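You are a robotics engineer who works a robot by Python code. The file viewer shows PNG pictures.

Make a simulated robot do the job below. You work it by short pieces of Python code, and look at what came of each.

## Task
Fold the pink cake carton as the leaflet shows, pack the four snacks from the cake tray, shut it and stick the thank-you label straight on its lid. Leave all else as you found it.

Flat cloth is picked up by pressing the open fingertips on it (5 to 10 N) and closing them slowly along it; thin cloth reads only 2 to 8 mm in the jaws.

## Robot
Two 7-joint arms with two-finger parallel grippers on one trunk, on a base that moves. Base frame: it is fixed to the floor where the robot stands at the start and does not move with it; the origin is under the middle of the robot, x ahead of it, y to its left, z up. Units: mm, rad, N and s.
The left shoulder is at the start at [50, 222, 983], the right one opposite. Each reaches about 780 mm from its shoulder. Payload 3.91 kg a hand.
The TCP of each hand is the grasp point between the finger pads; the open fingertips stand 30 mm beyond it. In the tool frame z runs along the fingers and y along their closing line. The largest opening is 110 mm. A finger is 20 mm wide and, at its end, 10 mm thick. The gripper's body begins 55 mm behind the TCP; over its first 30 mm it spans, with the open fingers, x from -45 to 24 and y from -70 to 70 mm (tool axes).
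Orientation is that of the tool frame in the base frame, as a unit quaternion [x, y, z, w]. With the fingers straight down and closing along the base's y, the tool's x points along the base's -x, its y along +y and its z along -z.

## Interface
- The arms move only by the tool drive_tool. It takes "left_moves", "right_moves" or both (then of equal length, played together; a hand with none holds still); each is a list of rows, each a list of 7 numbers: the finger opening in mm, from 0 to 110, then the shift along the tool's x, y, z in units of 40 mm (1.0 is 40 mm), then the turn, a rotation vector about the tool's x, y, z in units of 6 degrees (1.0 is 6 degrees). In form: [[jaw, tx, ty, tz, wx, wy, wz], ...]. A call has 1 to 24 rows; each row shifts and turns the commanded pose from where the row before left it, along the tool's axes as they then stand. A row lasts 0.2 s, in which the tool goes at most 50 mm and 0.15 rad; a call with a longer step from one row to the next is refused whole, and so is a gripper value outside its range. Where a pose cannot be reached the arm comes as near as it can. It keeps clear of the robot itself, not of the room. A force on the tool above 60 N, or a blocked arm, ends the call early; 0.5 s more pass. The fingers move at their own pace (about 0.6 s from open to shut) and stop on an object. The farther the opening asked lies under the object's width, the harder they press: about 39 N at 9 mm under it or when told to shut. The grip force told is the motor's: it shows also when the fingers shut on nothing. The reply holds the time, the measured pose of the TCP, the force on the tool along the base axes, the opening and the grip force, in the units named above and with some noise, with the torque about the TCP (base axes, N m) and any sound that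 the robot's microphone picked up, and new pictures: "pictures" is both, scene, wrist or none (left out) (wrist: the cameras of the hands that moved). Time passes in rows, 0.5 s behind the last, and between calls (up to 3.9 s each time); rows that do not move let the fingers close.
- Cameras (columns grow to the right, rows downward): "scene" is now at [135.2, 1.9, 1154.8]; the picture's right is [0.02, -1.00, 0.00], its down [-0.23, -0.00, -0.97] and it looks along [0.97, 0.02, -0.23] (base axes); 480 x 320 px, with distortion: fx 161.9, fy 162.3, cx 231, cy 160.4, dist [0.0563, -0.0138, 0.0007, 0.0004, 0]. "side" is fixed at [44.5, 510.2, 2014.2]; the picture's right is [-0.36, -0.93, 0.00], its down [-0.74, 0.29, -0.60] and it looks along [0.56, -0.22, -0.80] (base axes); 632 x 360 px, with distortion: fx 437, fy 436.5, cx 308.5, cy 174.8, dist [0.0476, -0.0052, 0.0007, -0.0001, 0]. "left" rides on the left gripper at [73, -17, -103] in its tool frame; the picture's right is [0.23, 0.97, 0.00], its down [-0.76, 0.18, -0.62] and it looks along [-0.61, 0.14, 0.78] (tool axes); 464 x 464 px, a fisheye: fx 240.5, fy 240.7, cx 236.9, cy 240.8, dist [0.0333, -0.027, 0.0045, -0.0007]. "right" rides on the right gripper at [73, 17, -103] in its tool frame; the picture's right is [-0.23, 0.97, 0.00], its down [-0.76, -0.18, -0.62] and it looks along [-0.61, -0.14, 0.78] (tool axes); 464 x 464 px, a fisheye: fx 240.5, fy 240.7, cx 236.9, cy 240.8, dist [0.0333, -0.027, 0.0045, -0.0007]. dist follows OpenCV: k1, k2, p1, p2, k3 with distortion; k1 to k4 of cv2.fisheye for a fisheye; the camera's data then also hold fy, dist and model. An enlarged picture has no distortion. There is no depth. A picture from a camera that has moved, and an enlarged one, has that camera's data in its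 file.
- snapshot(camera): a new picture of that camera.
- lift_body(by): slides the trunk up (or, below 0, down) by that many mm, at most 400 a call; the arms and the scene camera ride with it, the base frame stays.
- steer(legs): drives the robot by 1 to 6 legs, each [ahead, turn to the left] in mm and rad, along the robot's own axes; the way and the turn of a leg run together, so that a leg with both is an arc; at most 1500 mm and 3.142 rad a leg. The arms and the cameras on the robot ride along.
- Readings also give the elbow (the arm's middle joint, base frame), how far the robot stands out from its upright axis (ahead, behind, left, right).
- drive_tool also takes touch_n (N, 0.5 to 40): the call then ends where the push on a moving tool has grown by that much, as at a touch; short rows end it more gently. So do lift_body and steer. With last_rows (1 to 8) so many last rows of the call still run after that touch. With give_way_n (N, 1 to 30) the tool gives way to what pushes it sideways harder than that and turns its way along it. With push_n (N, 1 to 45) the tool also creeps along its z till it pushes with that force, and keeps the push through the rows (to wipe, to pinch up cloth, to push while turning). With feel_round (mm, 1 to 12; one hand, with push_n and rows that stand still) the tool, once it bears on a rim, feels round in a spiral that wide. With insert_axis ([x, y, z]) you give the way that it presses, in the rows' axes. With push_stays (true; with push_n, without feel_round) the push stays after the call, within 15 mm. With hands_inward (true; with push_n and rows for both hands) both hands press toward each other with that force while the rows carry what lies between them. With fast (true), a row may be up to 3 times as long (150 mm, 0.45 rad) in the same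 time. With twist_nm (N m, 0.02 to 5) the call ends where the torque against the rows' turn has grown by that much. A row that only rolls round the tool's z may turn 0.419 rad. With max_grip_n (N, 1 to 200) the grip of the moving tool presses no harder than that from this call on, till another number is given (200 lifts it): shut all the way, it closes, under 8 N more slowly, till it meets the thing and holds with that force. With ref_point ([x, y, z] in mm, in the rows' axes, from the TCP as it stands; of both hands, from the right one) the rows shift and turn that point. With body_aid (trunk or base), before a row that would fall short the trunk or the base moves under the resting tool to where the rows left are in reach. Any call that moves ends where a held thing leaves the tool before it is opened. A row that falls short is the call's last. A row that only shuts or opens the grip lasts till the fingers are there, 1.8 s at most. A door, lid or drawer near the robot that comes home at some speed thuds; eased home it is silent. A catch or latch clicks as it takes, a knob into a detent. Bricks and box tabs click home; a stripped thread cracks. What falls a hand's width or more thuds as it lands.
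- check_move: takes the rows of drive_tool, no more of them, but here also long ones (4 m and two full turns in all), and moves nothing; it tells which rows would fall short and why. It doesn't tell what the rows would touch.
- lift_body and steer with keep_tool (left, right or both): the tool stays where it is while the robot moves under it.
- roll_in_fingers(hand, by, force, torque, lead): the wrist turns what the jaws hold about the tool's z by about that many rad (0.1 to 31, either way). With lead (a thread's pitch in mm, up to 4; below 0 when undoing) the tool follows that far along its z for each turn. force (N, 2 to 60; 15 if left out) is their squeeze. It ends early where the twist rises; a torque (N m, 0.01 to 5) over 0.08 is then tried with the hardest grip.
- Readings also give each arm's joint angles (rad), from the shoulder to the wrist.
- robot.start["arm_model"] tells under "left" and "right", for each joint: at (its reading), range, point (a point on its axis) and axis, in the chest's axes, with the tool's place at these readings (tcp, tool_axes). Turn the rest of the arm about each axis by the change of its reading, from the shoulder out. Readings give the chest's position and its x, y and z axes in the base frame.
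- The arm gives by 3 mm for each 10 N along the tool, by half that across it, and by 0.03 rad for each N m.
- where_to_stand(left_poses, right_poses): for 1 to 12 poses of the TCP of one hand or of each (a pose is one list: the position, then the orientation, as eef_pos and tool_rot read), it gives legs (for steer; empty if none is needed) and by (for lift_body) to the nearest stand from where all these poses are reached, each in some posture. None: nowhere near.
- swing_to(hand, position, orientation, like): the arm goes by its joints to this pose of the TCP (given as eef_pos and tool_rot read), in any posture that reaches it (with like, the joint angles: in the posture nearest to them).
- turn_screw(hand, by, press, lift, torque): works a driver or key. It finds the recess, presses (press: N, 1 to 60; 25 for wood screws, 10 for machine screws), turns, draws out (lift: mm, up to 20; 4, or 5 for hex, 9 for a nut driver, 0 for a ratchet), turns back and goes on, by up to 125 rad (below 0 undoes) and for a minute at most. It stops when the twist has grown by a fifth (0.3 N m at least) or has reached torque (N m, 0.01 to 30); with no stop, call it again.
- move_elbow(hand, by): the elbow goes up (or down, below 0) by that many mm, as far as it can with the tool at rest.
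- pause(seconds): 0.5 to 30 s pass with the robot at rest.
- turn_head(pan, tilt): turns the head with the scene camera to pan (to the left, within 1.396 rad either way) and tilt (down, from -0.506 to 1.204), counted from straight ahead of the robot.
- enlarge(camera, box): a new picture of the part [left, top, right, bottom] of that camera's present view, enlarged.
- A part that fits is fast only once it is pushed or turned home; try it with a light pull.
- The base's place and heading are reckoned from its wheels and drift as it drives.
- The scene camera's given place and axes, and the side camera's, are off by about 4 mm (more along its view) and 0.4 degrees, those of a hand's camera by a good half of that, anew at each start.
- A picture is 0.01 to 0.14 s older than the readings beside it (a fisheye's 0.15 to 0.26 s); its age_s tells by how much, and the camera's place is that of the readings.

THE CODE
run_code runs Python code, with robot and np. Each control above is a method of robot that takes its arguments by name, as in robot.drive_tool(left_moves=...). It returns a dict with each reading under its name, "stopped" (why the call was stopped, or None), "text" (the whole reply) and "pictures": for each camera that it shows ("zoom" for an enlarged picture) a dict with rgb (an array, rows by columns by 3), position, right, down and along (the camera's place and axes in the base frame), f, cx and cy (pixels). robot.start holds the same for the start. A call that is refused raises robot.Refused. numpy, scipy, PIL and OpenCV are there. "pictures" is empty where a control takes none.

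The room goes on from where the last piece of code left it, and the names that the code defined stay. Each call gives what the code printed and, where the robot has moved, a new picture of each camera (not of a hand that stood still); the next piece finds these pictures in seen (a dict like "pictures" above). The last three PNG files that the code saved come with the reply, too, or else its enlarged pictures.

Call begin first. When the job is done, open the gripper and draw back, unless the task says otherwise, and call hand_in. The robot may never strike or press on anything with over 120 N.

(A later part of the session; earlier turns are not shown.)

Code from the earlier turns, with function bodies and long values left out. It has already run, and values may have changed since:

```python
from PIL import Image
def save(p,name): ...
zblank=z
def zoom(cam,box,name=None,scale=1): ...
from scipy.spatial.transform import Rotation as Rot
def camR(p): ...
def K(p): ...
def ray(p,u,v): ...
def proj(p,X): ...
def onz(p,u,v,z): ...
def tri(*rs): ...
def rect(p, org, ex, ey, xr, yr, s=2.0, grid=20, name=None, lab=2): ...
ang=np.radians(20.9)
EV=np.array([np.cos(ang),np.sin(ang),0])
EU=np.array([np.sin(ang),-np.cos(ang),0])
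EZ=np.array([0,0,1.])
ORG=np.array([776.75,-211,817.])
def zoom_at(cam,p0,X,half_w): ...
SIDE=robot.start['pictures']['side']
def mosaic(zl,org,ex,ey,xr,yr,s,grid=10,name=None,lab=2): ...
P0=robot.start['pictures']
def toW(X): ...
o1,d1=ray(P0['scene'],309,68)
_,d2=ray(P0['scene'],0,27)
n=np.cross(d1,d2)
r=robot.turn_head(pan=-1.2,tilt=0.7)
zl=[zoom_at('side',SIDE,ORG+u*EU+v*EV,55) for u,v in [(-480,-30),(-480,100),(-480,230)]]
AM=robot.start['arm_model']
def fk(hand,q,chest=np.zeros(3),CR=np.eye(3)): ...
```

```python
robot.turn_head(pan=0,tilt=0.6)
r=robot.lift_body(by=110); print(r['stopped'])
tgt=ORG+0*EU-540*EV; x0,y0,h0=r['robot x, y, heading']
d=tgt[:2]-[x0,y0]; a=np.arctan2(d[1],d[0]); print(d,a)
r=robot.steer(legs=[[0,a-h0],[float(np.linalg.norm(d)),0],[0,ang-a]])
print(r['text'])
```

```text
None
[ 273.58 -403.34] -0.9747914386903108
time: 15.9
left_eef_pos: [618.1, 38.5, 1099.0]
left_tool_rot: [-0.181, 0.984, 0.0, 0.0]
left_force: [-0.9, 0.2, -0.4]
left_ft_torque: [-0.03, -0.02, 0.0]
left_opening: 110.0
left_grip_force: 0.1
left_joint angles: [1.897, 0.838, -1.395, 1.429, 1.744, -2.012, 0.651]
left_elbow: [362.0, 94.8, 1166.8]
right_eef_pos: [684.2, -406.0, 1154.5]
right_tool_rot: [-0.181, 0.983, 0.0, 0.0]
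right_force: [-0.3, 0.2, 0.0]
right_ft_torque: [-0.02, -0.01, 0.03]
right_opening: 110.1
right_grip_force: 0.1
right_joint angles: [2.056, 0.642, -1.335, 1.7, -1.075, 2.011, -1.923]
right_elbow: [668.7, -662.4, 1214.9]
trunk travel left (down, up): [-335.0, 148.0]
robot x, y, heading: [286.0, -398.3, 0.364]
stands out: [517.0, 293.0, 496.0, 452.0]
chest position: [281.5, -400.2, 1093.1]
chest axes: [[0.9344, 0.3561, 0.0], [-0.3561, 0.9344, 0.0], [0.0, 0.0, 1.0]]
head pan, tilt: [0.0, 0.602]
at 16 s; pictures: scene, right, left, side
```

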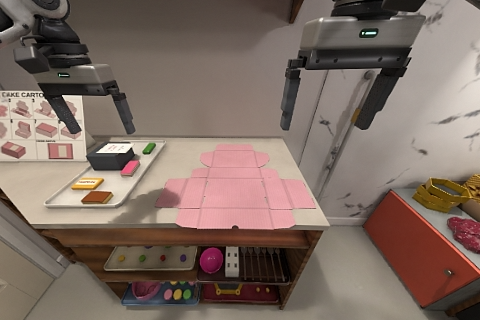

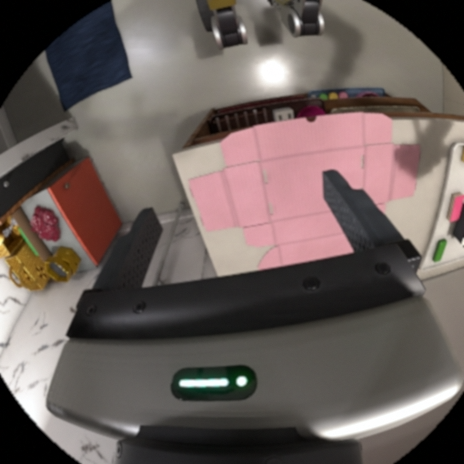

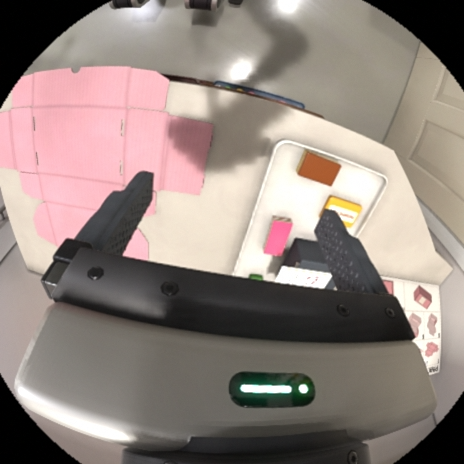

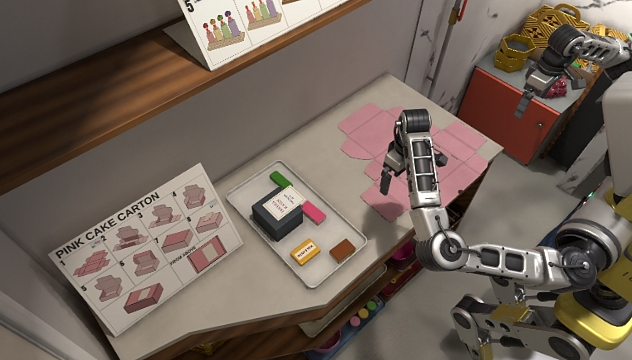

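```python
X,e=tri(ray(seen['side'],463,319),ray(seen['right'],308,20)); print(toW(X),X,e)
X,e=tri(ray(seen['side'],463,319),ray(seen['left'],201,0)); print(toW(X),X,e)
print(toW([286,-398.3,0]))
zoom('side',[400,200,632,360],'a.png',1.5)
zoom('right',[170,0,370,130],'b.png',1.5)
```

```text
[-140.84 -394.56 -415.09] [ 357.9  -220.18  401.91] [1.7, 1.7]
[ -94.23 -393.93 -502.92] [ 375.12 -263.5   314.08] [4.5, 4.5]
[  -0.09 -525.28 -817.  ]
2.25 times; it has an f, cx and cy of its own (357, 632, 3)
0.75 times; it has an f, cx and cy of its own (464, 464, 3)
at 16 s; pictures: a.png, b.png
```

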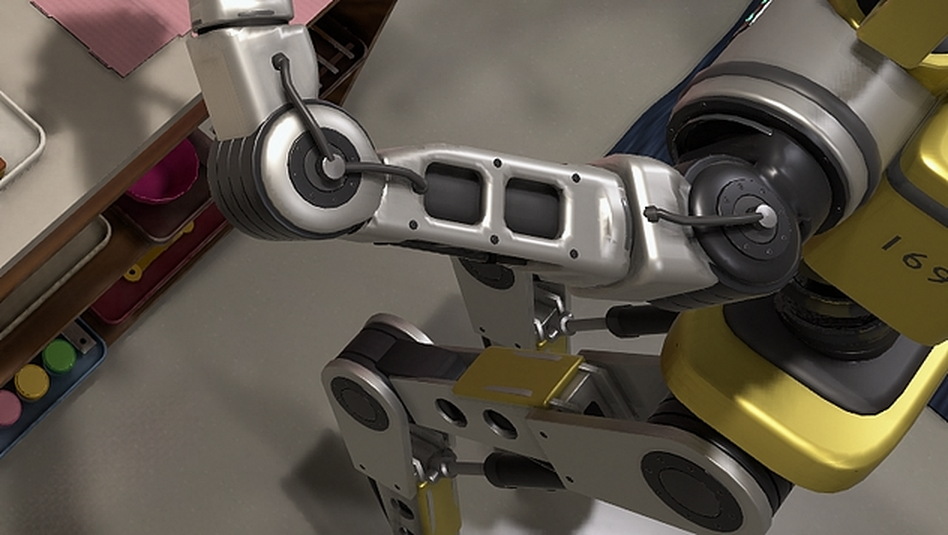

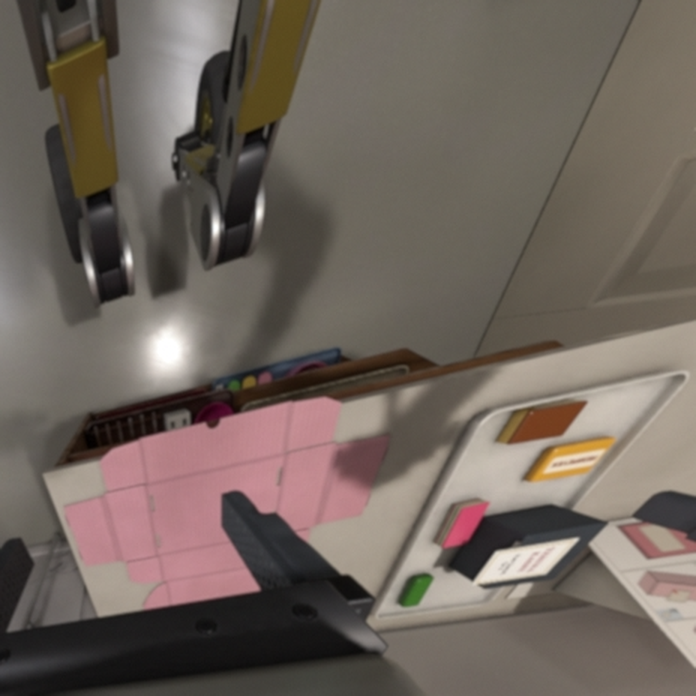

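```python
r=robot.steer(legs=[[115,0]]); 
r=robot.turn_head(pan=0,tilt=0.85)
print(r['text']); print(toW(r['chest position']))
S=r
def snap(cam): return robot.snapshot(camera=cam)['pictures'][cam]
ps=snap('scene')
zl=[zoom_at('scene',ps,ORG+u*EU+v*EV,55) for u,v in [(-150,-60),(150,-60),(0,-60),(-120,100),(120,100),(0,100),(0,280)]]
mosaic(zl,ORG,EU,EV,(-290,290),(-170,390),2.5,10,'a.png');
```

```text
time: 18.6
left_eef_pos: [725.9, 79.2, 1100.3]
left_tool_rot: [-0.181, 0.984, 0.0, 0.0]
left_force: [0.2, 0.4, -0.5]
left_ft_torque: [-0.01, 0.0, -0.03]
left_opening: 110.0
left_grip_force: 0.1
left_joint angles: [1.897, 0.838, -1.395, 1.429, 1.744, -2.012, 0.651]
left_elbow: [471.8, 133.3, 1166.1]
right_eef_pos: [795.2, -365.0, 1155.2]
right_tool_rot: [-0.18, 0.984, 0.0, 0.0]
right_force: [0.1, -0.5, 0.0]
right_ft_torque: [-0.02, 0.0, 0.03]
right_opening: 110.1
right_grip_force: 0.0
right_joint angles: [2.056, 0.642, -1.335, 1.7, -1.075, 2.011, -1.923]
right_elbow: [777.1, -623.9, 1214.3]
trunk travel left (down, up): [-335.0, 148.0]
robot x, y, heading: [392.2, -358.1, 0.362]
stands out: [517.0, 293.0, 496.0, 452.0]
chest position: [391.1, -357.2, 1093.4]
chest axes: [[0.9345, 0.3558, 0.0], [-0.3558, 0.9345, 0.0], [0.0, 0.0, 1.0]]
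head pan, tilt: [0.0, 0.848]
[  -1.   -412.43  276.4 ]
at 19 s; pictures: scene, right, left, side, a.png
```

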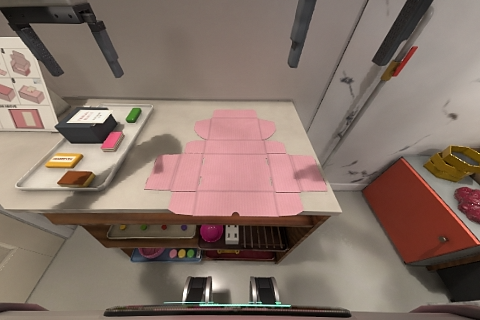

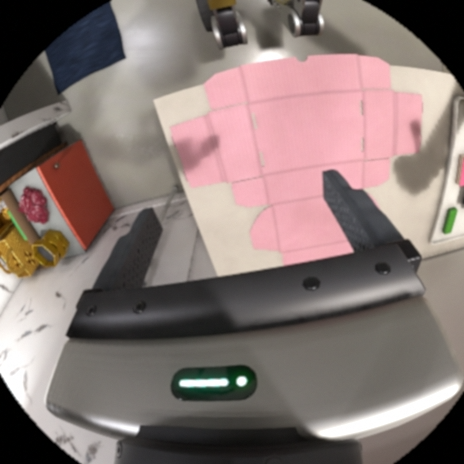

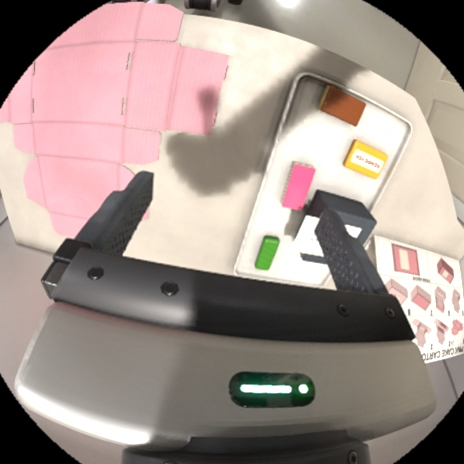

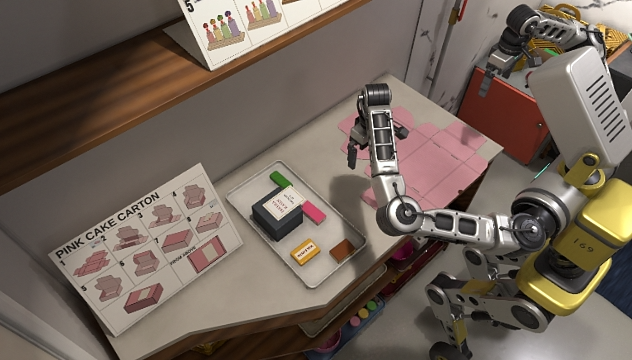

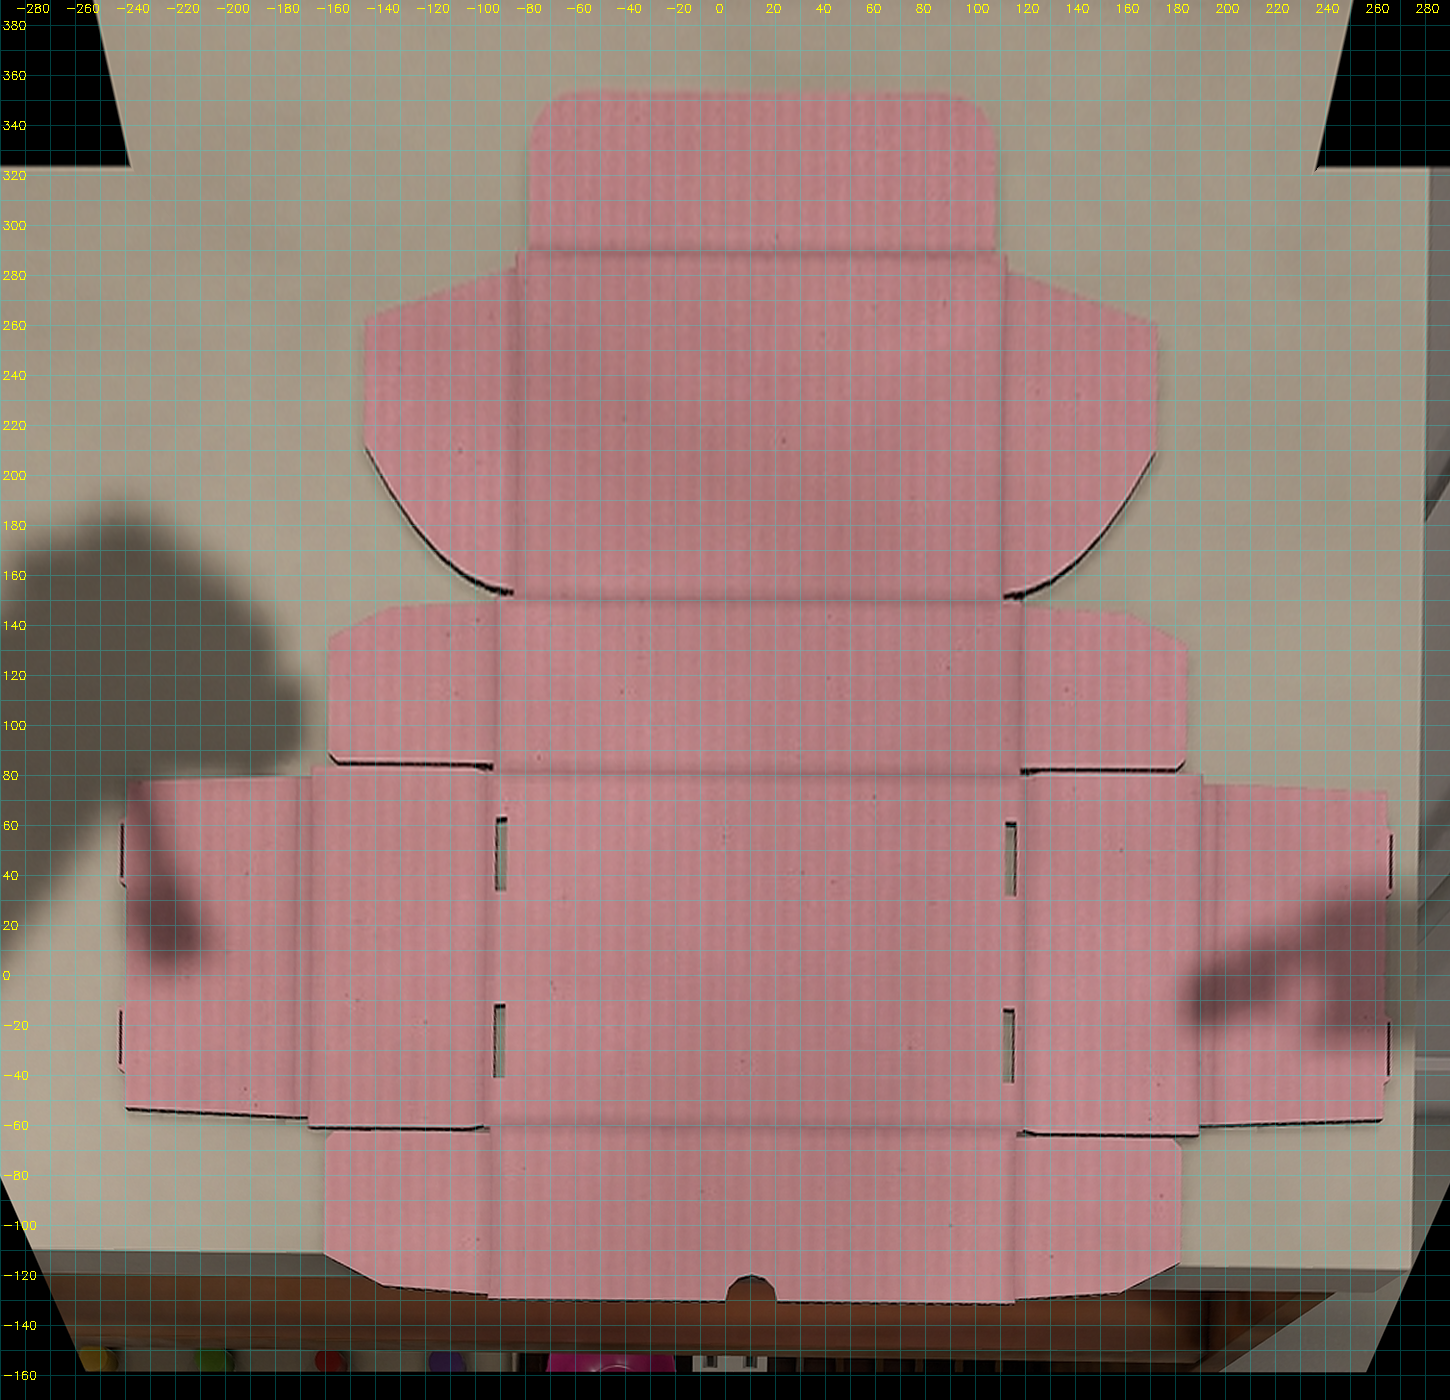

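```python
WR=np.stack([EU,EV,EZ],1)
def toB(p): return ORG+WR@np.asarray(p,float)
def toW(X): return (np.asarray(X,float)-ORG)@WR
def unit(v): v=np.asarray(v,float); return v/np.linalg.norm(v)
def ori(z,x=None,y=None):
    z=unit(z)
    if x is not None:
        x=np.asarray(x,float); x=unit(x-z*(x@z)); y=np.cross(z,x)
    else:
        y=np.asarray(y,float); y=unit(y-z*(y@z)); x=np.cross(y,z)
    return np.stack([x,y,z],1)
def rot(ax,deg): return Rot.from_rotvec(unit(ax)*np.radians(deg)).as_matrix()
UX,UY,UZ=np.eye(3)
DOWN=ori([0,0,-1],x=[0,-1,0])
def pose(h,r=None):
    r=r or S
    return toW(r[h+'_eef_pos']), WR.T@Rot.from_quat(r[h+'_tool_rot']).as_matrix()
def force(h,r=None): return np.array((r or S)[h+'_force'])@WR
def torque(h,r=None): return np.array((r or S)[h+'_ft_torque'])@WR
JAW={'left':110,'right':110}
CMD={}
def sync(h=None):
    for k in ([h] if h else ['left','right']): CMD[k]=pose(k)
def stat(h):
    p,R=pose(h)
    print(f"{h[0].upper()} p={p.round(1)} z={R[:,2]} x={R[:,0]} F={force(h).round(1)} T={torque(h)} open={S[h+'_opening']} g={S[h+'_grip_force']} q={np.array(S[h+'_joint angles'])}")
KNOWN=set(robot.start.keys())
def extra(r):
    out=[]
    for ln in r['text'].split('\n'):
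        k=ln.split(':')[0]
        if k not in KNOWN: out.append(ln)
    if r['stopped']: out.append('STOPPED '+str(r['stopped']))
    if out: print('  >>',' | '.join(out))
def interp(p0,R0,p1,R1,step=30,astep=7.5,n=None):
    w=Rot.from_matrix(R0.T@R1).as_rotvec()
    if n is None: n=max(1,int(np.ceil(np.linalg.norm(p1-p0)/step)),int(np.ceil(np.degrees(np.linalg.norm(w))/astep)))
    return [(p0+(p1-p0)*k/n,R0@Rot.from_rotvec(w*k/n).as_matrix()) for k in range(1,n+1)]
def mkrows(start,poses,jaws):
    p,R=start; rows=[]
    for (p1,R1),j in zip(poses,jaws):
        t=R.T@(p1-p)/40; w=Rot.from_matrix(R.T@R1).as_rotvec()/np.radians(6)
        rows.append([float(j)]+[float(a) for a in t]+[float(a) for a in w]); p,R=p1,R1
    return rows
def play(paths,jaws=None,quiet=False,**kw):
    # paths: {hand:[(p,R),...]}, jaws {hand: number or list}
    global S
    jaws=jaws or {}; n=max(len(v) for v in paths.values()); J={}
    paths={h:list(v)+[v[-1]]*(n-len(v)) for h,v in paths.items()}
    for h in paths:
        j=jaws.get(h); j=JAW[h] if j is None else j
        J[h]=(list(j)+[j[-1]]*(n-len(j))) if np.ndim(j) else [j]*n
    for i in range(0,n,24):
        a={h+'_moves':mkrows(CMD[h],paths[h][i:i+24],J[h][i:i+24]) for h in paths}
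        S=robot.drive_tool(**a,**kw); extra(S)
        for h in paths: CMD[h]=paths[h][i:i+24][-1]; JAW[h]=J[h][i:i+24][-1]
        if S['stopped'] or 'push_n' in kw:
            for h in paths: sync(h)
        if S['stopped']: break
    if not quiet:
        for h in paths: stat(h)
    return S
def line(h,wps,step=30,astep=7.5):
    p,R=CMD[h]; out=[]
    for w in wps:
        if isinstance(w,tuple) and len(w)==2: p1,R1=w
        else: p1,R1=w,None
        p1=p if p1 is None else np.asarray(p1,float); R1=R if R1 is None else R1
        out+=interp(p,R,p1,R1,step,astep); p,R=p1,R1
    return out
def go(h,p=None,R=None,jaw=None,step=30,astep=7.5,hold=0,**kw):
    L=line(h,[(p,R)],step,astep); L+=[L[-1]]*hold
    return play({h:L},{h:jaw},**kw)
def chk(h,wps):
    L=line(h,wps,1e4,60)
    r=robot.check_move(**{h+'_moves':mkrows(CMD[h],L,[JAW[h]]*len(L))}); print(r['text']); return r
sync(); stat('left'); stat('right')
chk('right',[([210,130,100],DOWN),([210,130,10],DOWN)])
go('right',[210,130,100],DOWN,jaw=0);
```

```text
L p=[-289.2   56.   283.3] z=[ 0.  0. -1.] x=[-0. -1.  0.] F=[-0.3  0.3 -0.5] T=[-0.   -0.01 -0.03] open=110.0 g=0.1 q=[ 1.9   0.84 -1.4   1.43  1.74 -2.01  0.65]
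R p=[150.4 -37.7 338.2] z=[ 0.  0. -1.] x=[-0. -1.  0.] F=[ 0.5 -0.1  0. ] T=[-0.01 -0.02  0.03] open=110.1 g=0.0 q=[ 2.06  0.64 -1.33  1.7  -1.07  2.01 -1.92]
every row is in reach
  >> right joints allow a turn about the tool's z of: [5.585, -0.524]
R p=[207.1 129.2  99.4] z=[ 0.  0. -1.] x=[-0. -1. -0.] F=[-0.7  0.7  0.4] T=[0.02 0.   0.01] open=0.0 g=30.0 q=[ 1.7   0.6  -1.75  1.29 -1.44  1.5  -2.46]
at 21 s; pictures: scene, right, side
```

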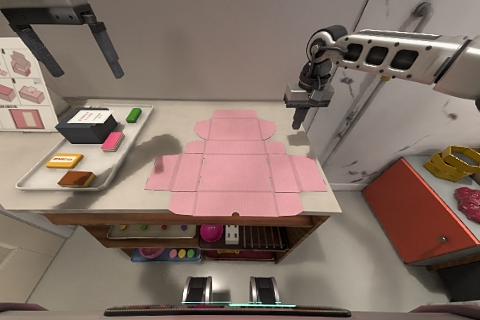

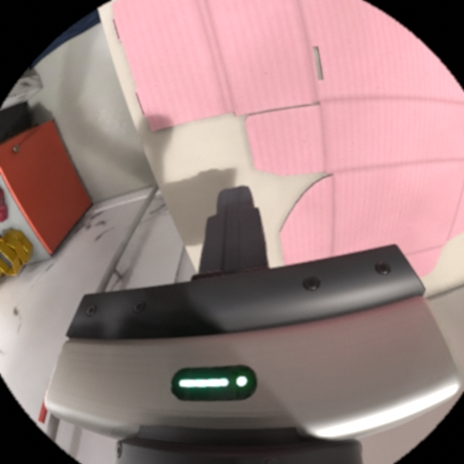

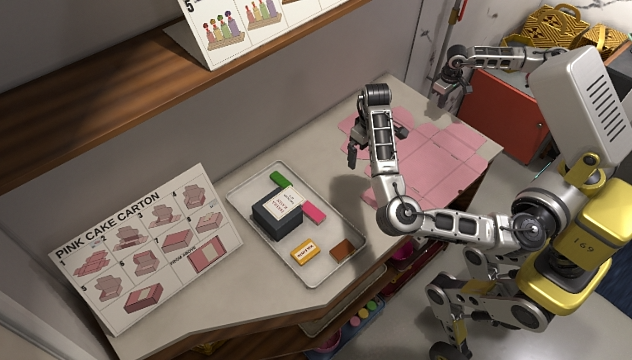

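```python
def still(h,n=2,**kw): return play({h:[CMD[h]]*n},**kw)
still('right'); still('right')
sync('right')
go('right',[220,135,50]);
go('right',[220,135,-5],step=2.5,touch_n=3);
still('right',3)
print(S['text'])
```

```text
>> left_mean force: [0.27, 0.09, 0.18] | right_mean force: [0.13, -0.45, 0.23] | right joints allow a turn about the tool's z of: [5.585, -0.524]
R p=[207.1 129.2  99.6] z=[ 0.  0. -1.] x=[-0. -1. -0.] F=[-0.2 -0.  -0.7] T=[-0.01  0.   -0.01] open=0.0 g=30.4 q=[ 1.7   0.6  -1.75  1.29 -1.44  1.5  -2.46]
  >> left_mean force: [0.29, 0.19, 0.15] | right_mean force: [0.06, 0.21, 0.24] | right joints allow a turn about the tool's z of: [5.585, -0.524]
R p=[207.2 129.1  99.6] z=[ 0.  0. -1.] x=[-0. -1. -0.] F=[-0.5  0.6  1.2] T=[ 0.01 -0.01  0.03] open=0.0 g=29.7 q=[ 1.7   0.6  -1.75  1.29 -1.44  1.5  -2.46]
  >> right joints allow a turn about the tool's z of: [5.585, -0.349]
R p=[221.2 133.5  49.3] z=[ 0. -0. -1.] x=[-0. -1.  0.] F=[-0.3  0.6  0.7] T=[-0.03 -0.02 -0.01] open=0.0 g=30.9 q=[ 1.61  0.6  -1.77  1.25 -1.49  1.42 -2.5 ]
  >> right joints allow a turn about the tool's z of: [5.585, -0.349] | stopped in row 17 (right hand): the force on the tool changed by as much as was asked; the commanded pose now lies on the row's line, as far along as the tool got | STOPPED stopped in row 17 (right hand): the force on the tool changed by as much as was asked; the commanded pose now lies on the row's line, as far along as the tool got
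R p=[221.4 135.3  13.2] z=[ 0.  0. -1.] x=[-0. -1. -0.] F=[0.2 0.2 0.6] T=[-0.01 -0.01 -0.02] open=0.0 g=29.9 q=[ 1.54  0.59 -1.78  1.22 -1.52  1.35 -2.51]
  >> left_mean force: [-0.09, -0.11, 0.14] | right_mean force: [-0.11, -0.02, 0.09] | right joints allow a turn about the tool's z of: [5.585, -0.349]
R p=[221.8 135.3  13.2] z=[ 0.  0. -1.] x=[-0. -1. -0.] F=[-0.5 -1.2  2.3] T=[-0.04 -0.01  0.01] open=0.0 g=30.4 q=[ 1.54  0.59 -1.78  1.22 -1.52  1.35 -2.51]
time: 28.4
left_eef_pos: [725.9, 79.1, 1100.3]
left_tool_rot: [-0.181, 0.984, 0.0, 0.0]
left_force: [-0.8, 0.2, 0.0]
left_mean force: [-0.09, -0.11, 0.14]
left_ft_torque: [-0.01, 0.01, 0.01]
left_opening: 110.0
left_grip_force: 0.0
left_joint angles: [1.894, 0.84, -1.395, 1.433, 1.744, -2.009, 0.651]
left_elbow: [474.0, 133.3, 1163.9]
right_eef_pos: [982.3, -369.9, 830.2]
right_tool_rot: [-0.18, 0.984, -0.001, 0.001]
right_force: [-1.3, 0.0, 2.3]
right_mean force: [-0.11, -0.02, 0.09]
right_ft_torque: [-0.02, 0.03, 0.01]
right_opening: 0.0
right_grip_force: 30.4
right_joint angles: [1.541, 0.588, -1.78, 1.222, -1.518, 1.349, -2.51]
right_elbow: [811.4, -594.4, 1083.8]
right joints allow a turn about the tool's z of: [5.585, -0.349]
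trunk travel left (down, up): [-336.0, 146.0]
robot x, y, heading: [392.2, -358.1, 0.362]
stands out: [595.0, 293.0, 496.0, 439.0]
chest position: [391.0, -357.7, 1094.8]
chest axes: [[0.9346, 0.3558, 0.0001], [-0.3558, 0.9346, 0.0], [-0.0001, 0.0, 1.0]]
head pan, tilt: [0.0, 0.85]
at 28 s; pictures: scene, right, side
```

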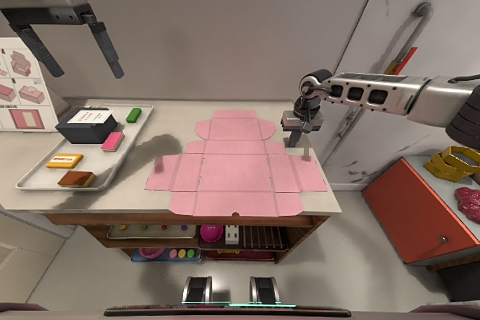

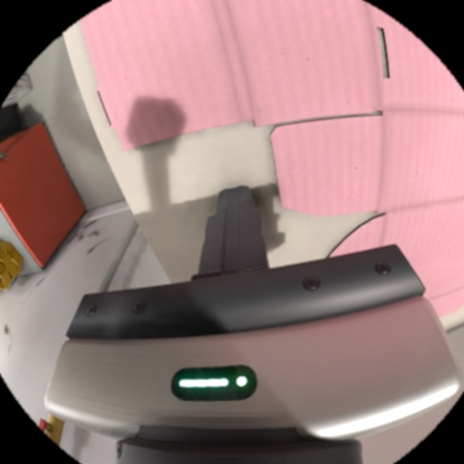

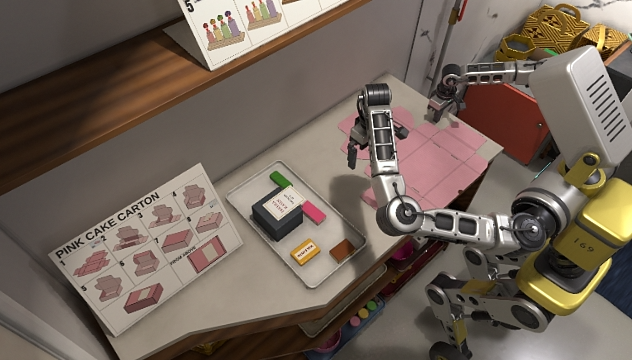

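```python
def extra(r):
    out=[]
    for ln in r['text'].split('\n'):
        k=ln.split(':')[0]
        if 'mean force' in k: out.append(k[0]+'Fm '+str((np.array(r[k])@WR).round(2)))
        elif k not in KNOWN and 'joints allow' not in k: out.append(ln)
    if out: print('  >>',' | '.join(out))
for dz in [-1,-1,-1]:
    go('right',CMD['right'][0]+[0,0,dz],hold=3)
go('right',CMD['right'][0]+[0,0,15]);
go('right',[160,40,25]);
go('right',[160,40,5],step=1,touch_n=3);
for dz in [-1,-1]:
    go('right',CMD['right'][0]+[0,0,dz],hold=3)
go('right',[160,40,60]);
```

```text
>> lFm [ 0.19 -0.19 -0.1 ] | rFm [ 0.24 -0.3   3.5 ]
R p=[221.8 135.3  13.2] z=[ 0.  0. -1.] x=[-0. -1. -0.] F=[-0.3 -0.7  4.4] T=[-0.02  0.04  0.01] open=0.0 g=30.0 q=[ 1.54  0.59 -1.78  1.22 -1.52  1.35 -2.51]
  >> lFm [ 0.22  0.02 -0.23] | rFm [ 0.46 -0.37  4.01]
R p=[221.8 135.3  13.2] z=[ 0.  0. -1.] x=[-0. -1. -0.] F=[ 0.4 -0.1  3.1] T=[-0.06 -0.01  0.  ] open=0.0 g=30.5 q=[ 1.54  0.59 -1.78  1.22 -1.52  1.35 -2.51]
  >> lFm [ 0.01  0.17 -0.19] | rFm [ 0.64 -0.68  6.12]
R p=[221.8 135.3  13.2] z=[ 0.  0. -1.] x=[-0. -1. -0.] F=[ 1.3 -1.9  5.9] T=[-0.07 -0.02  0.01] open=0.0 g=30.4 q=[ 1.54  0.59 -1.78  1.22 -1.52  1.35 -2.51]
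R p=[221.3 135.2  23.8] z=[ 0.  0. -1.] x=[-0. -1. -0.] F=[ 0.4  0.3 -0.3] T=[ 0.    0.03 -0.02] open=0.0 g=30.4 q=[ 1.56  0.59 -1.77  1.23 -1.51  1.37 -2.51]
R p=[160.4  39.6  23.8] z=[ 0.  0. -1.] x=[-0. -1. -0.] F=[ 0.6  0.3 -0.4] T=[-0.03 -0.03  0.01] open=0.0 g=30.3 q=[ 1.58  0.68 -1.79  1.73 -1.6   1.36 -2.09]
  >> stopped in row 11 (right hand): the force on the tool changed by as much as was asked; the commanded pose now lies on the row's line, as far along as the tool got
R p=[160.3  40.5  15.4] z=[ 0.  0. -1.] x=[ 0. -1.  0.] F=[-0.2 -0.   0.3] T=[-0.01  0.03  0.06] open=0.0 g=30.6 q=[ 1.57  0.68 -1.8   1.72 -1.61  1.35 -2.09]
  >> lFm [ 0.15 -0.09 -0.15] | rFm [ 0.36 -0.26  2.89]
R p=[160.3  40.5  15.4] z=[ 0.  0. -1.] x=[ 0. -1.  0.] F=[0.7 0.9 2.6] T=[0.03 0.01 0.06] open=0.0 g=30.0 q=[ 1.56  0.68 -1.8   1.72 -1.61  1.35 -2.09]
  >> lFm [ 0.16 -0.07 -0.18] | rFm [ 1.   -0.41  4.9 ]
R p=[160.3  40.5  15.3] z=[ 0.  0. -1.] x=[ 0. -1.  0.] F=[ 0.6 -0.7  4.4] T=[-0.05 -0.02 -0.03] open=0.0 g=30.3 q=[ 1.56  0.68 -1.8   1.72 -1.61  1.35 -2.09]
R p=[160.   38.4  60.3] z=[ 0.  0. -1.] x=[-0. -1.  0.] F=[ 0.8 -0.7 -0.4] T=[-0.01  0.   -0.01] open=0.0 g=30.4 q=[ 1.64  0.69 -1.75  1.75 -1.55  1.43 -2.09]
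at 38 s; pictures: scene, right, side
```

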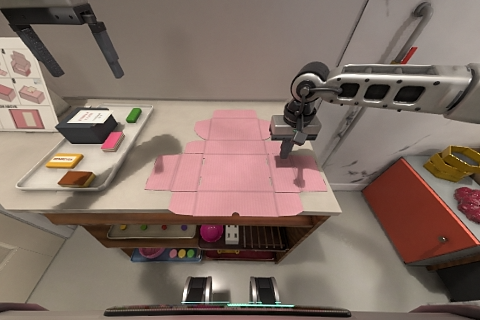

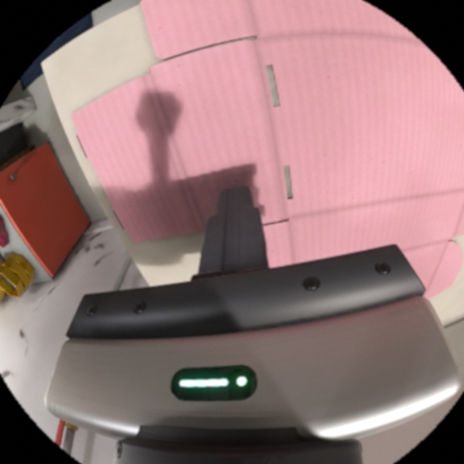

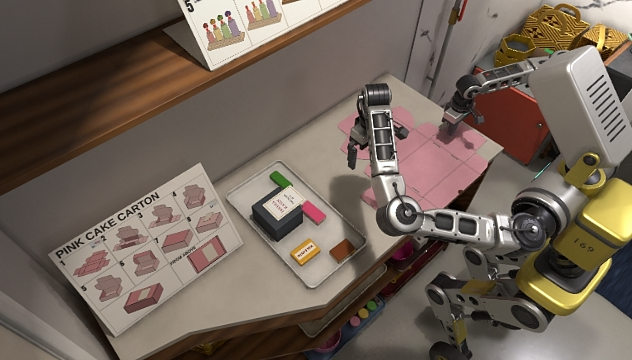

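```python
go('right',[200,-30,200],jaw=110);
ORG[2]=800.2; sync()
ps=snap('scene')
O2=ORG+[0,0,2.1]
ZSC=[zoom_at('scene',ps,O2+u*EU+v*EV,55) for u,v in [(-150,-60),(150,-60),(0,-60),(-120,100),(120,100),(0,100),(0,280)]]
mosaic(ZSC,O2,EU,EV,(-290,310),(-170,410),2.5,10,'a.png');
pr=snap('right')
rect(pr,O2,EU,EV,(-290,310),(-170,210),2.5,10,'b.png');
rect(zblank,O2,EU,EV,(-290,310),(-170,410),2.5,10,'c.png');
```

```text
R p=[201.3 -31.4 200.4] z=[ 0.  0. -1.] x=[-0. -1. -0.] F=[-0.2 -0.2  0.6] T=[ 0.    0.01 -0.04] open=109.9 g=0.1 q=[ 1.93  0.92 -1.6   2.   -1.27  1.71 -2.04]
at 40 s; pictures: scene, right, side, a.png, b.png, c.png
```

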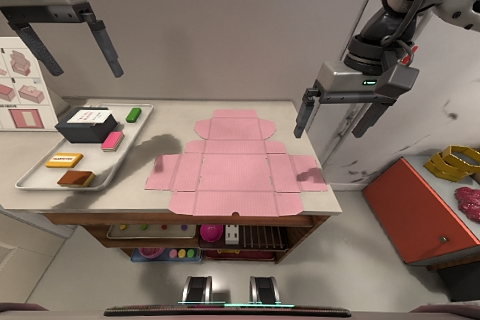

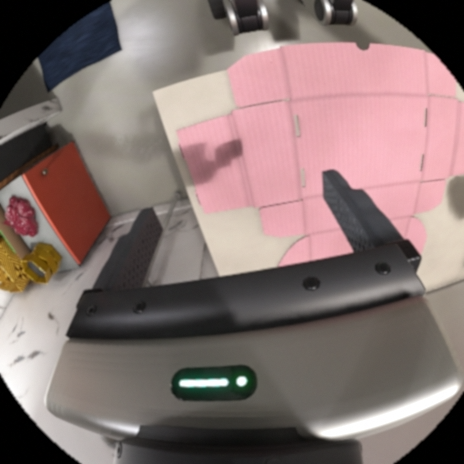

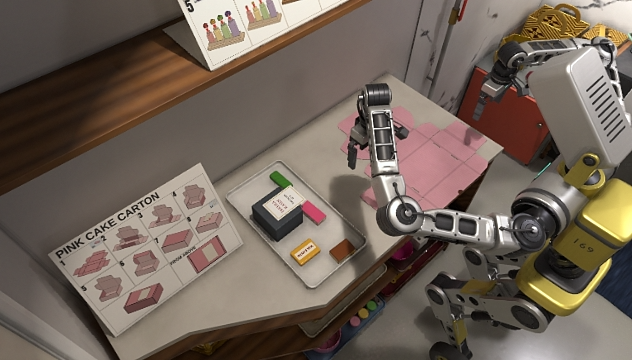

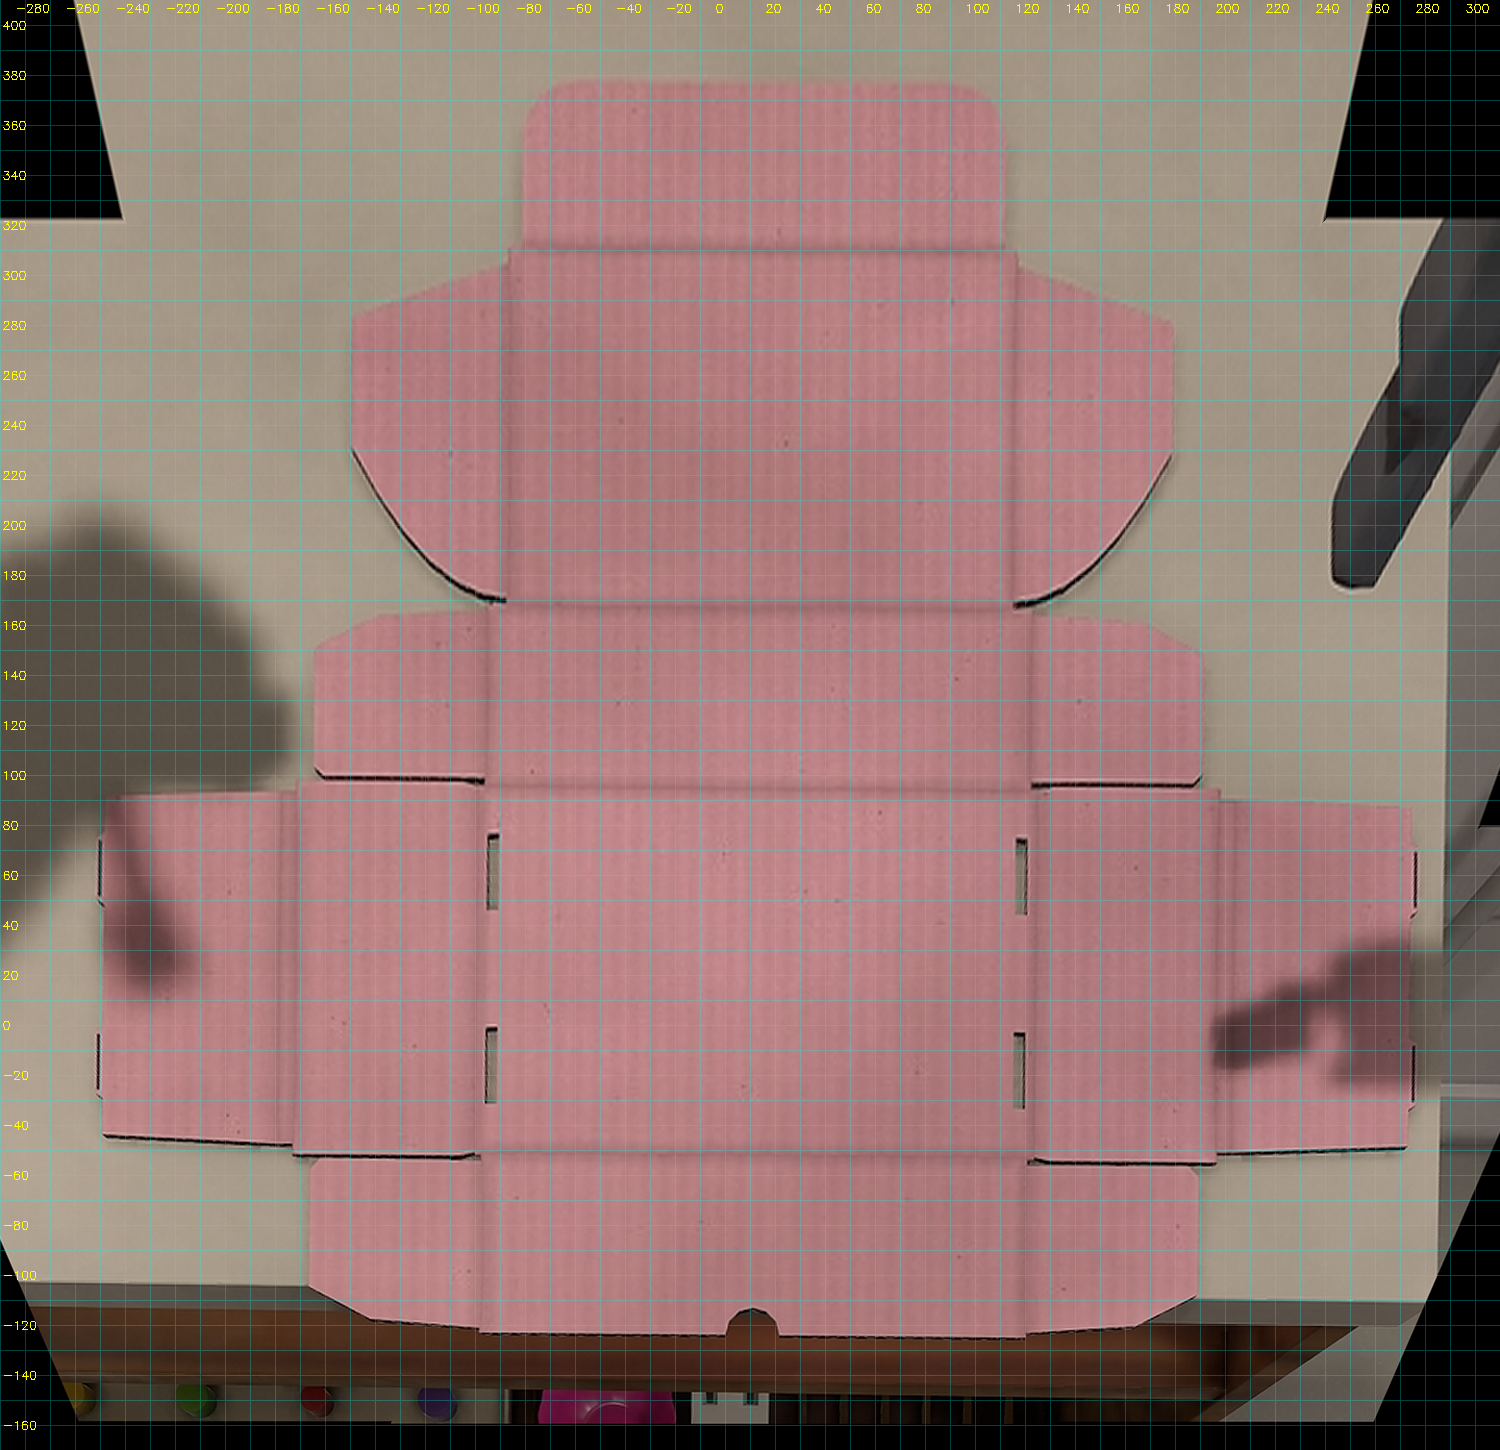

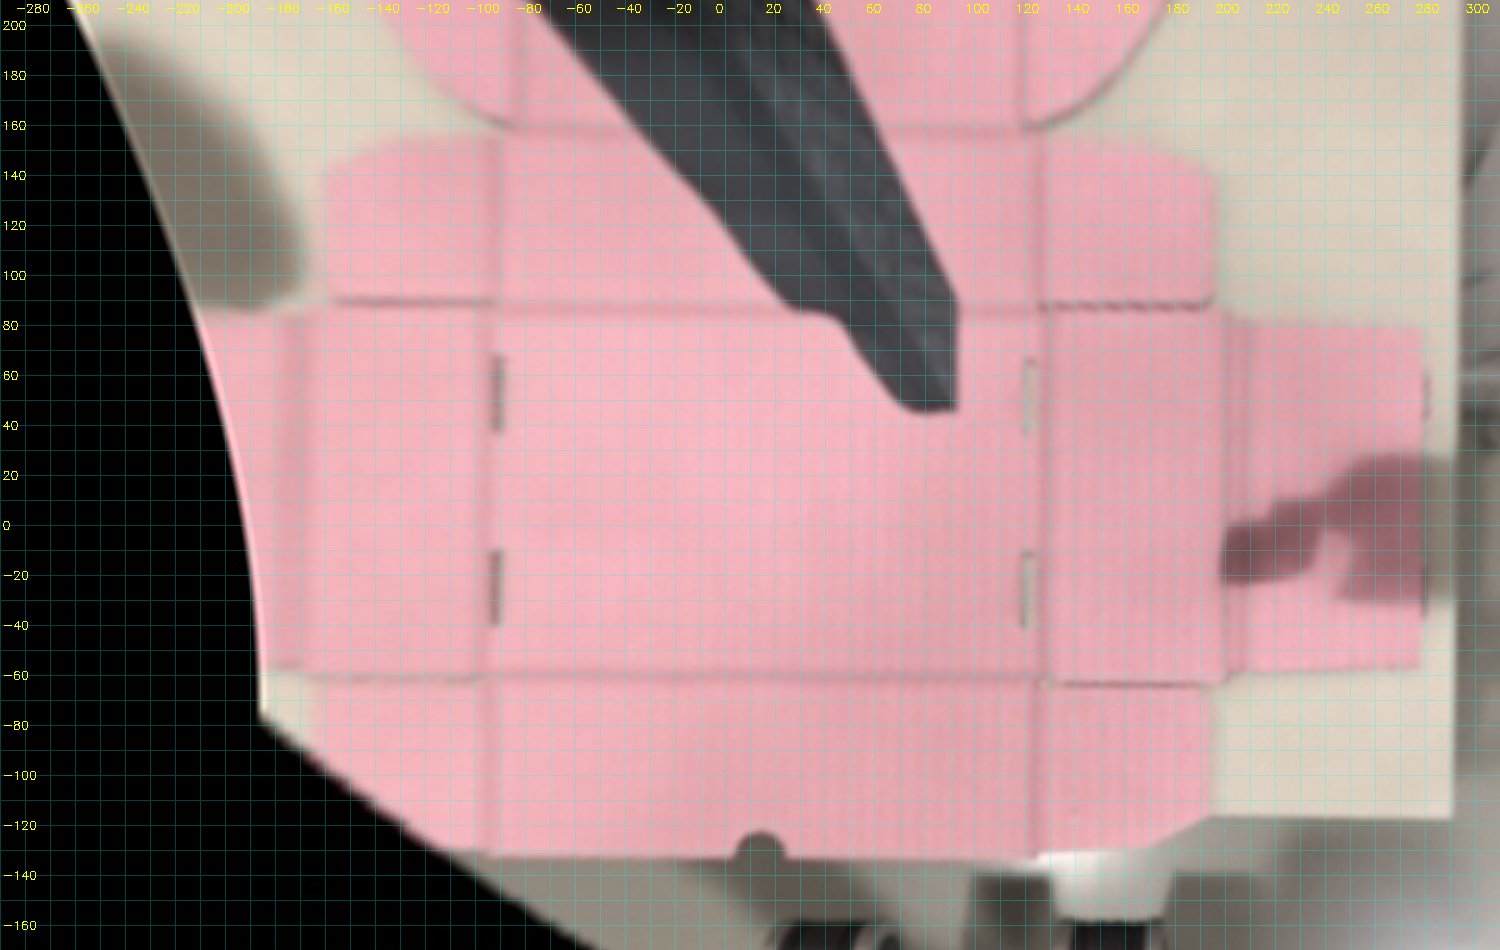

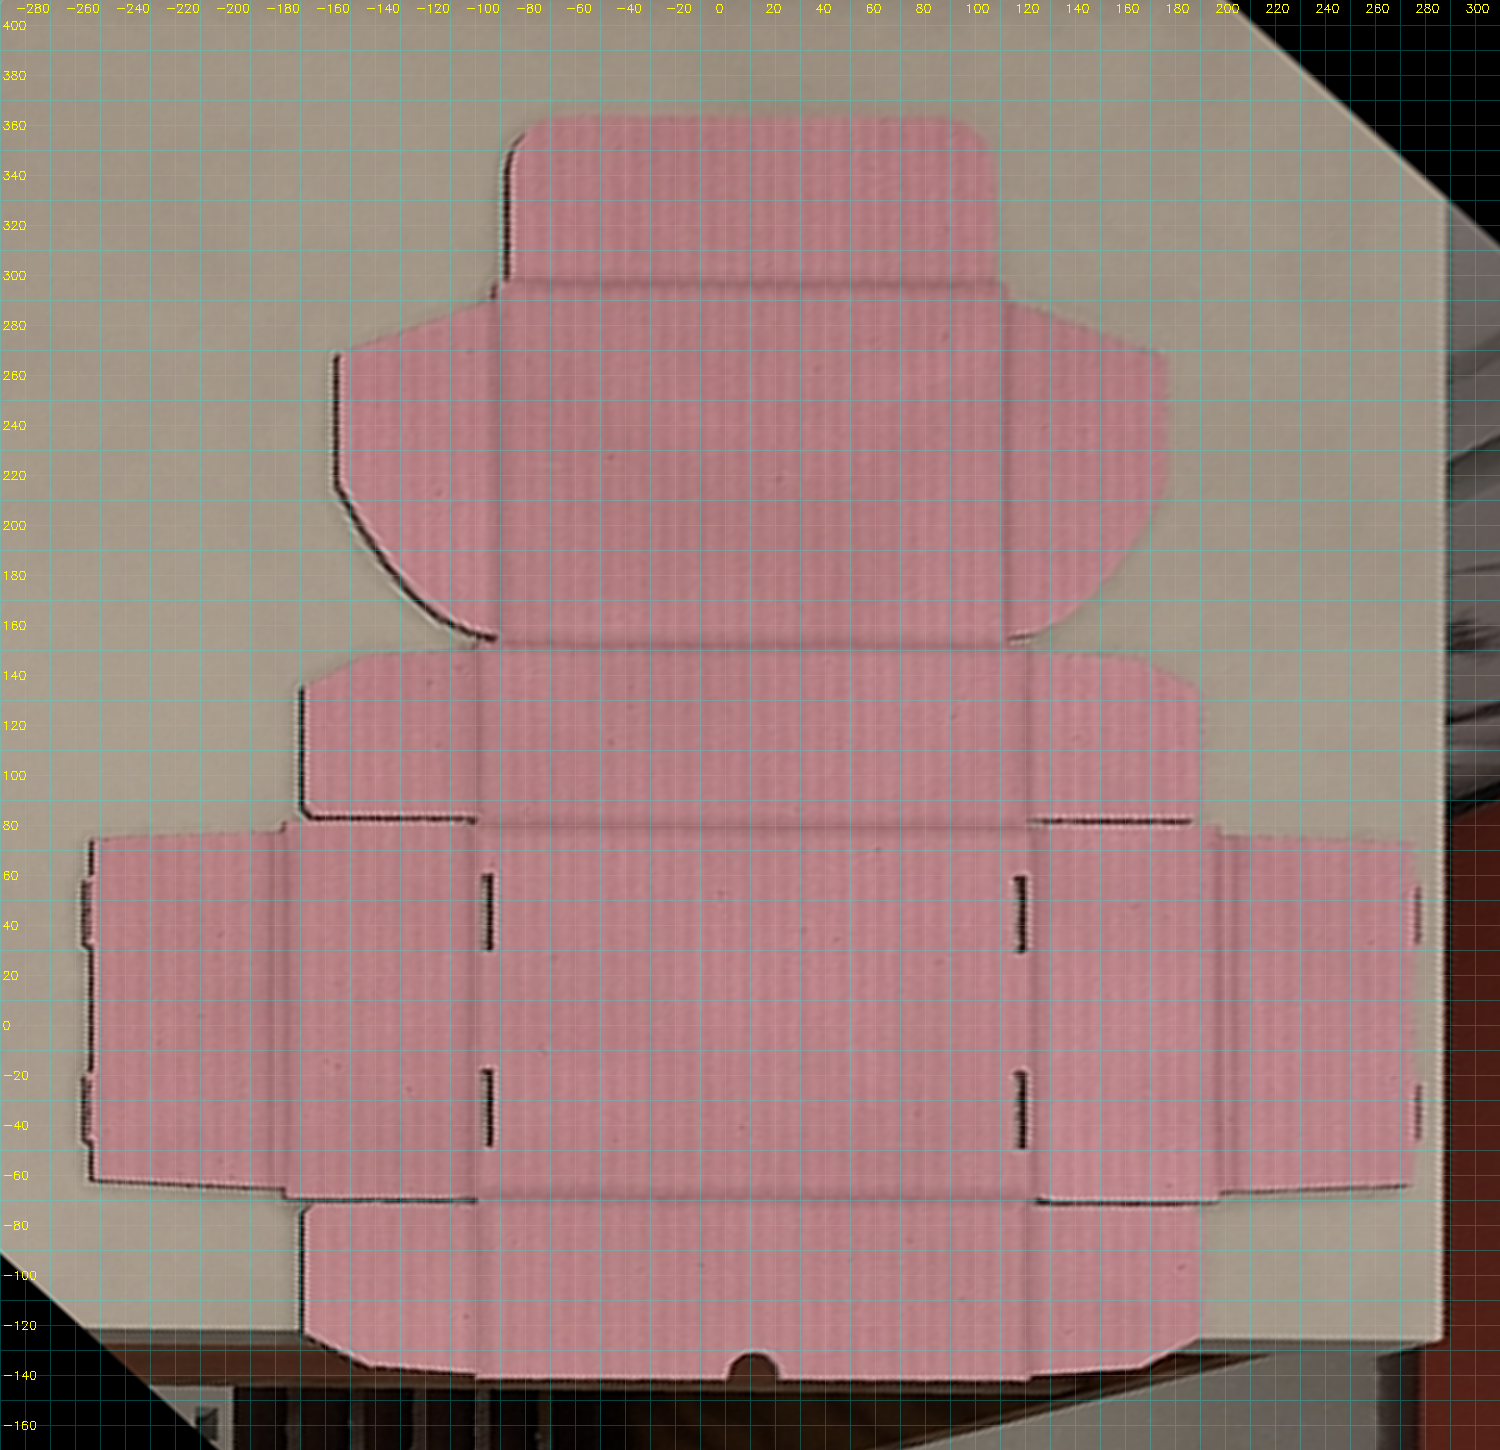

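```python
VIEWS=[]
def wrist_views(h,pts,hw=70):
    p0=snap(h); out=[p0]
    for X in pts:
        c=proj(p0,toB(X))
        if 40<c[0]<424 and 30<c[1]<280: out.append(zoom_at(h,p0,toB(X),hw))
    return out
PTS=[(-220,0,2),(220,0,2),(0,-110,2),(-130,-90,2),(130,-90,2),(-130,130,2),(130,130,2),(0,320,2)]
for p,yaw in [([120,60,230],0),([100,20,230],-50),([90,40,200],-100)]:
    go('right',p,rot(UZ,-yaw)@DOWN,hold=3)
    VIEWS.append(('right',pose('right'),wrist_views('right',PTS)))
    print(len(VIEWS[-1][2]))
go('right',[260,-30,230],DOWN)
print(S['text'])
```

```text
>> lFm [0.2  0.34 0.02] | rFm [-0.33  0.75 -0.15]
R p=[116.8  59.9 227.7] z=[ 0.01 -0.01 -1.  ] x=[ 0.   -1.    0.01] F=[0.1 0.2 1.5] T=[-0.   -0.01 -0.03] open=109.9 g=0.1 q=[ 1.89  0.51 -1.61  1.51 -1.3   1.71 -2.13]
5
  >> lFm [ 0.06 -0.25 -0.22] | rFm [ 0.16 -0.36 -0.34]
R p=[ 98.5  22.  229.1] z=[ 0. -0. -1.] x=[ 0.77 -0.64  0.  ] F=[-0.6 -0.2  0.4] T=[-0.01 -0.01  0.01] open=109.9 g=0.2 q=[ 1.85  0.52 -1.53  1.68 -1.3   1.73 -2.84]
8
  >> right hand out of reach, approached as far as the arm can: row 3 (row 3: joint 6, 7 at its end (1 is at the shoulder); short by 6.0 mm and 0.122 rad)
R p=[ 95.   24.  222.1] z=[-0. -0. -1.] x=[ 0.88 -0.47 -0.  ] F=[ 0.7 -0.1 -0.4] T=[ 0.01 -0.   -0.04] open=109.9 g=0.0 q=[ 1.54  0.44 -1.12  1.66 -1.56  2.   -3.01]
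9
R p=[ 186.9 -135.   251.2] z=[-0. -0. -1.] x=[-0.61 -0.79  0.  ] F=[ 0.8 -0.7  0.2] T=[-0.01  0.01  0.  ] open=109.9 g=0.0 q=[ 2.01  0.99 -1.41  2.31 -1.03  1.78 -1.08]
time: 48.3
left_eef_pos: [726.0, 79.1, 1100.4]
left_tool_rot: [-0.181, 0.984, 0.0, 0.0]
left_force: [0.2, 0.6, 0.2]
left_ft_torque: [0.02, -0.01, 0.01]
left_opening: 110.0
left_grip_force: 0.2
left_joint angles: [1.906, 0.84, -1.41, 1.431, 1.752, -2.004, 0.649]
left_elbow: [472.9, 130.0, 1167.6]
right_eef_pos: [717.3, -433.8, 1051.4]
right_tool_rot: [0.148, 0.989, 0.0, -0.001]
right_force: [-0.4, -1.0, 0.2]
right_ft_torque: [0.01, 0.01, 0.0]
right_opening: 109.9
right_grip_force: 0.0
right_joint angles: [2.007, 0.991, -1.41, 2.309, -1.03, 1.78, -1.082]
right_elbow: [752.9, -712.8, 1171.1]
right joints allow a turn about the tool's z of: [4.538, -1.92]
trunk travel left (down, up): [-336.0, 146.0]
robot x, y, heading: [392.2, -358.1, 0.362]
stands out: [517.0, 293.0, 496.0, 522.0]
chest position: [389.1, -356.3, 1094.5]
chest axes: [[0.9345, 0.3559, 0.0], [-0.3559, 0.9345, 0.0], [0.0, 0.0, 1.0]]
head pan, tilt: [0.0, 0.85]
at 48 s; pictures: scene, right, side, 095_zoom.png, 096_zoom.png, 097_zoom.png
```

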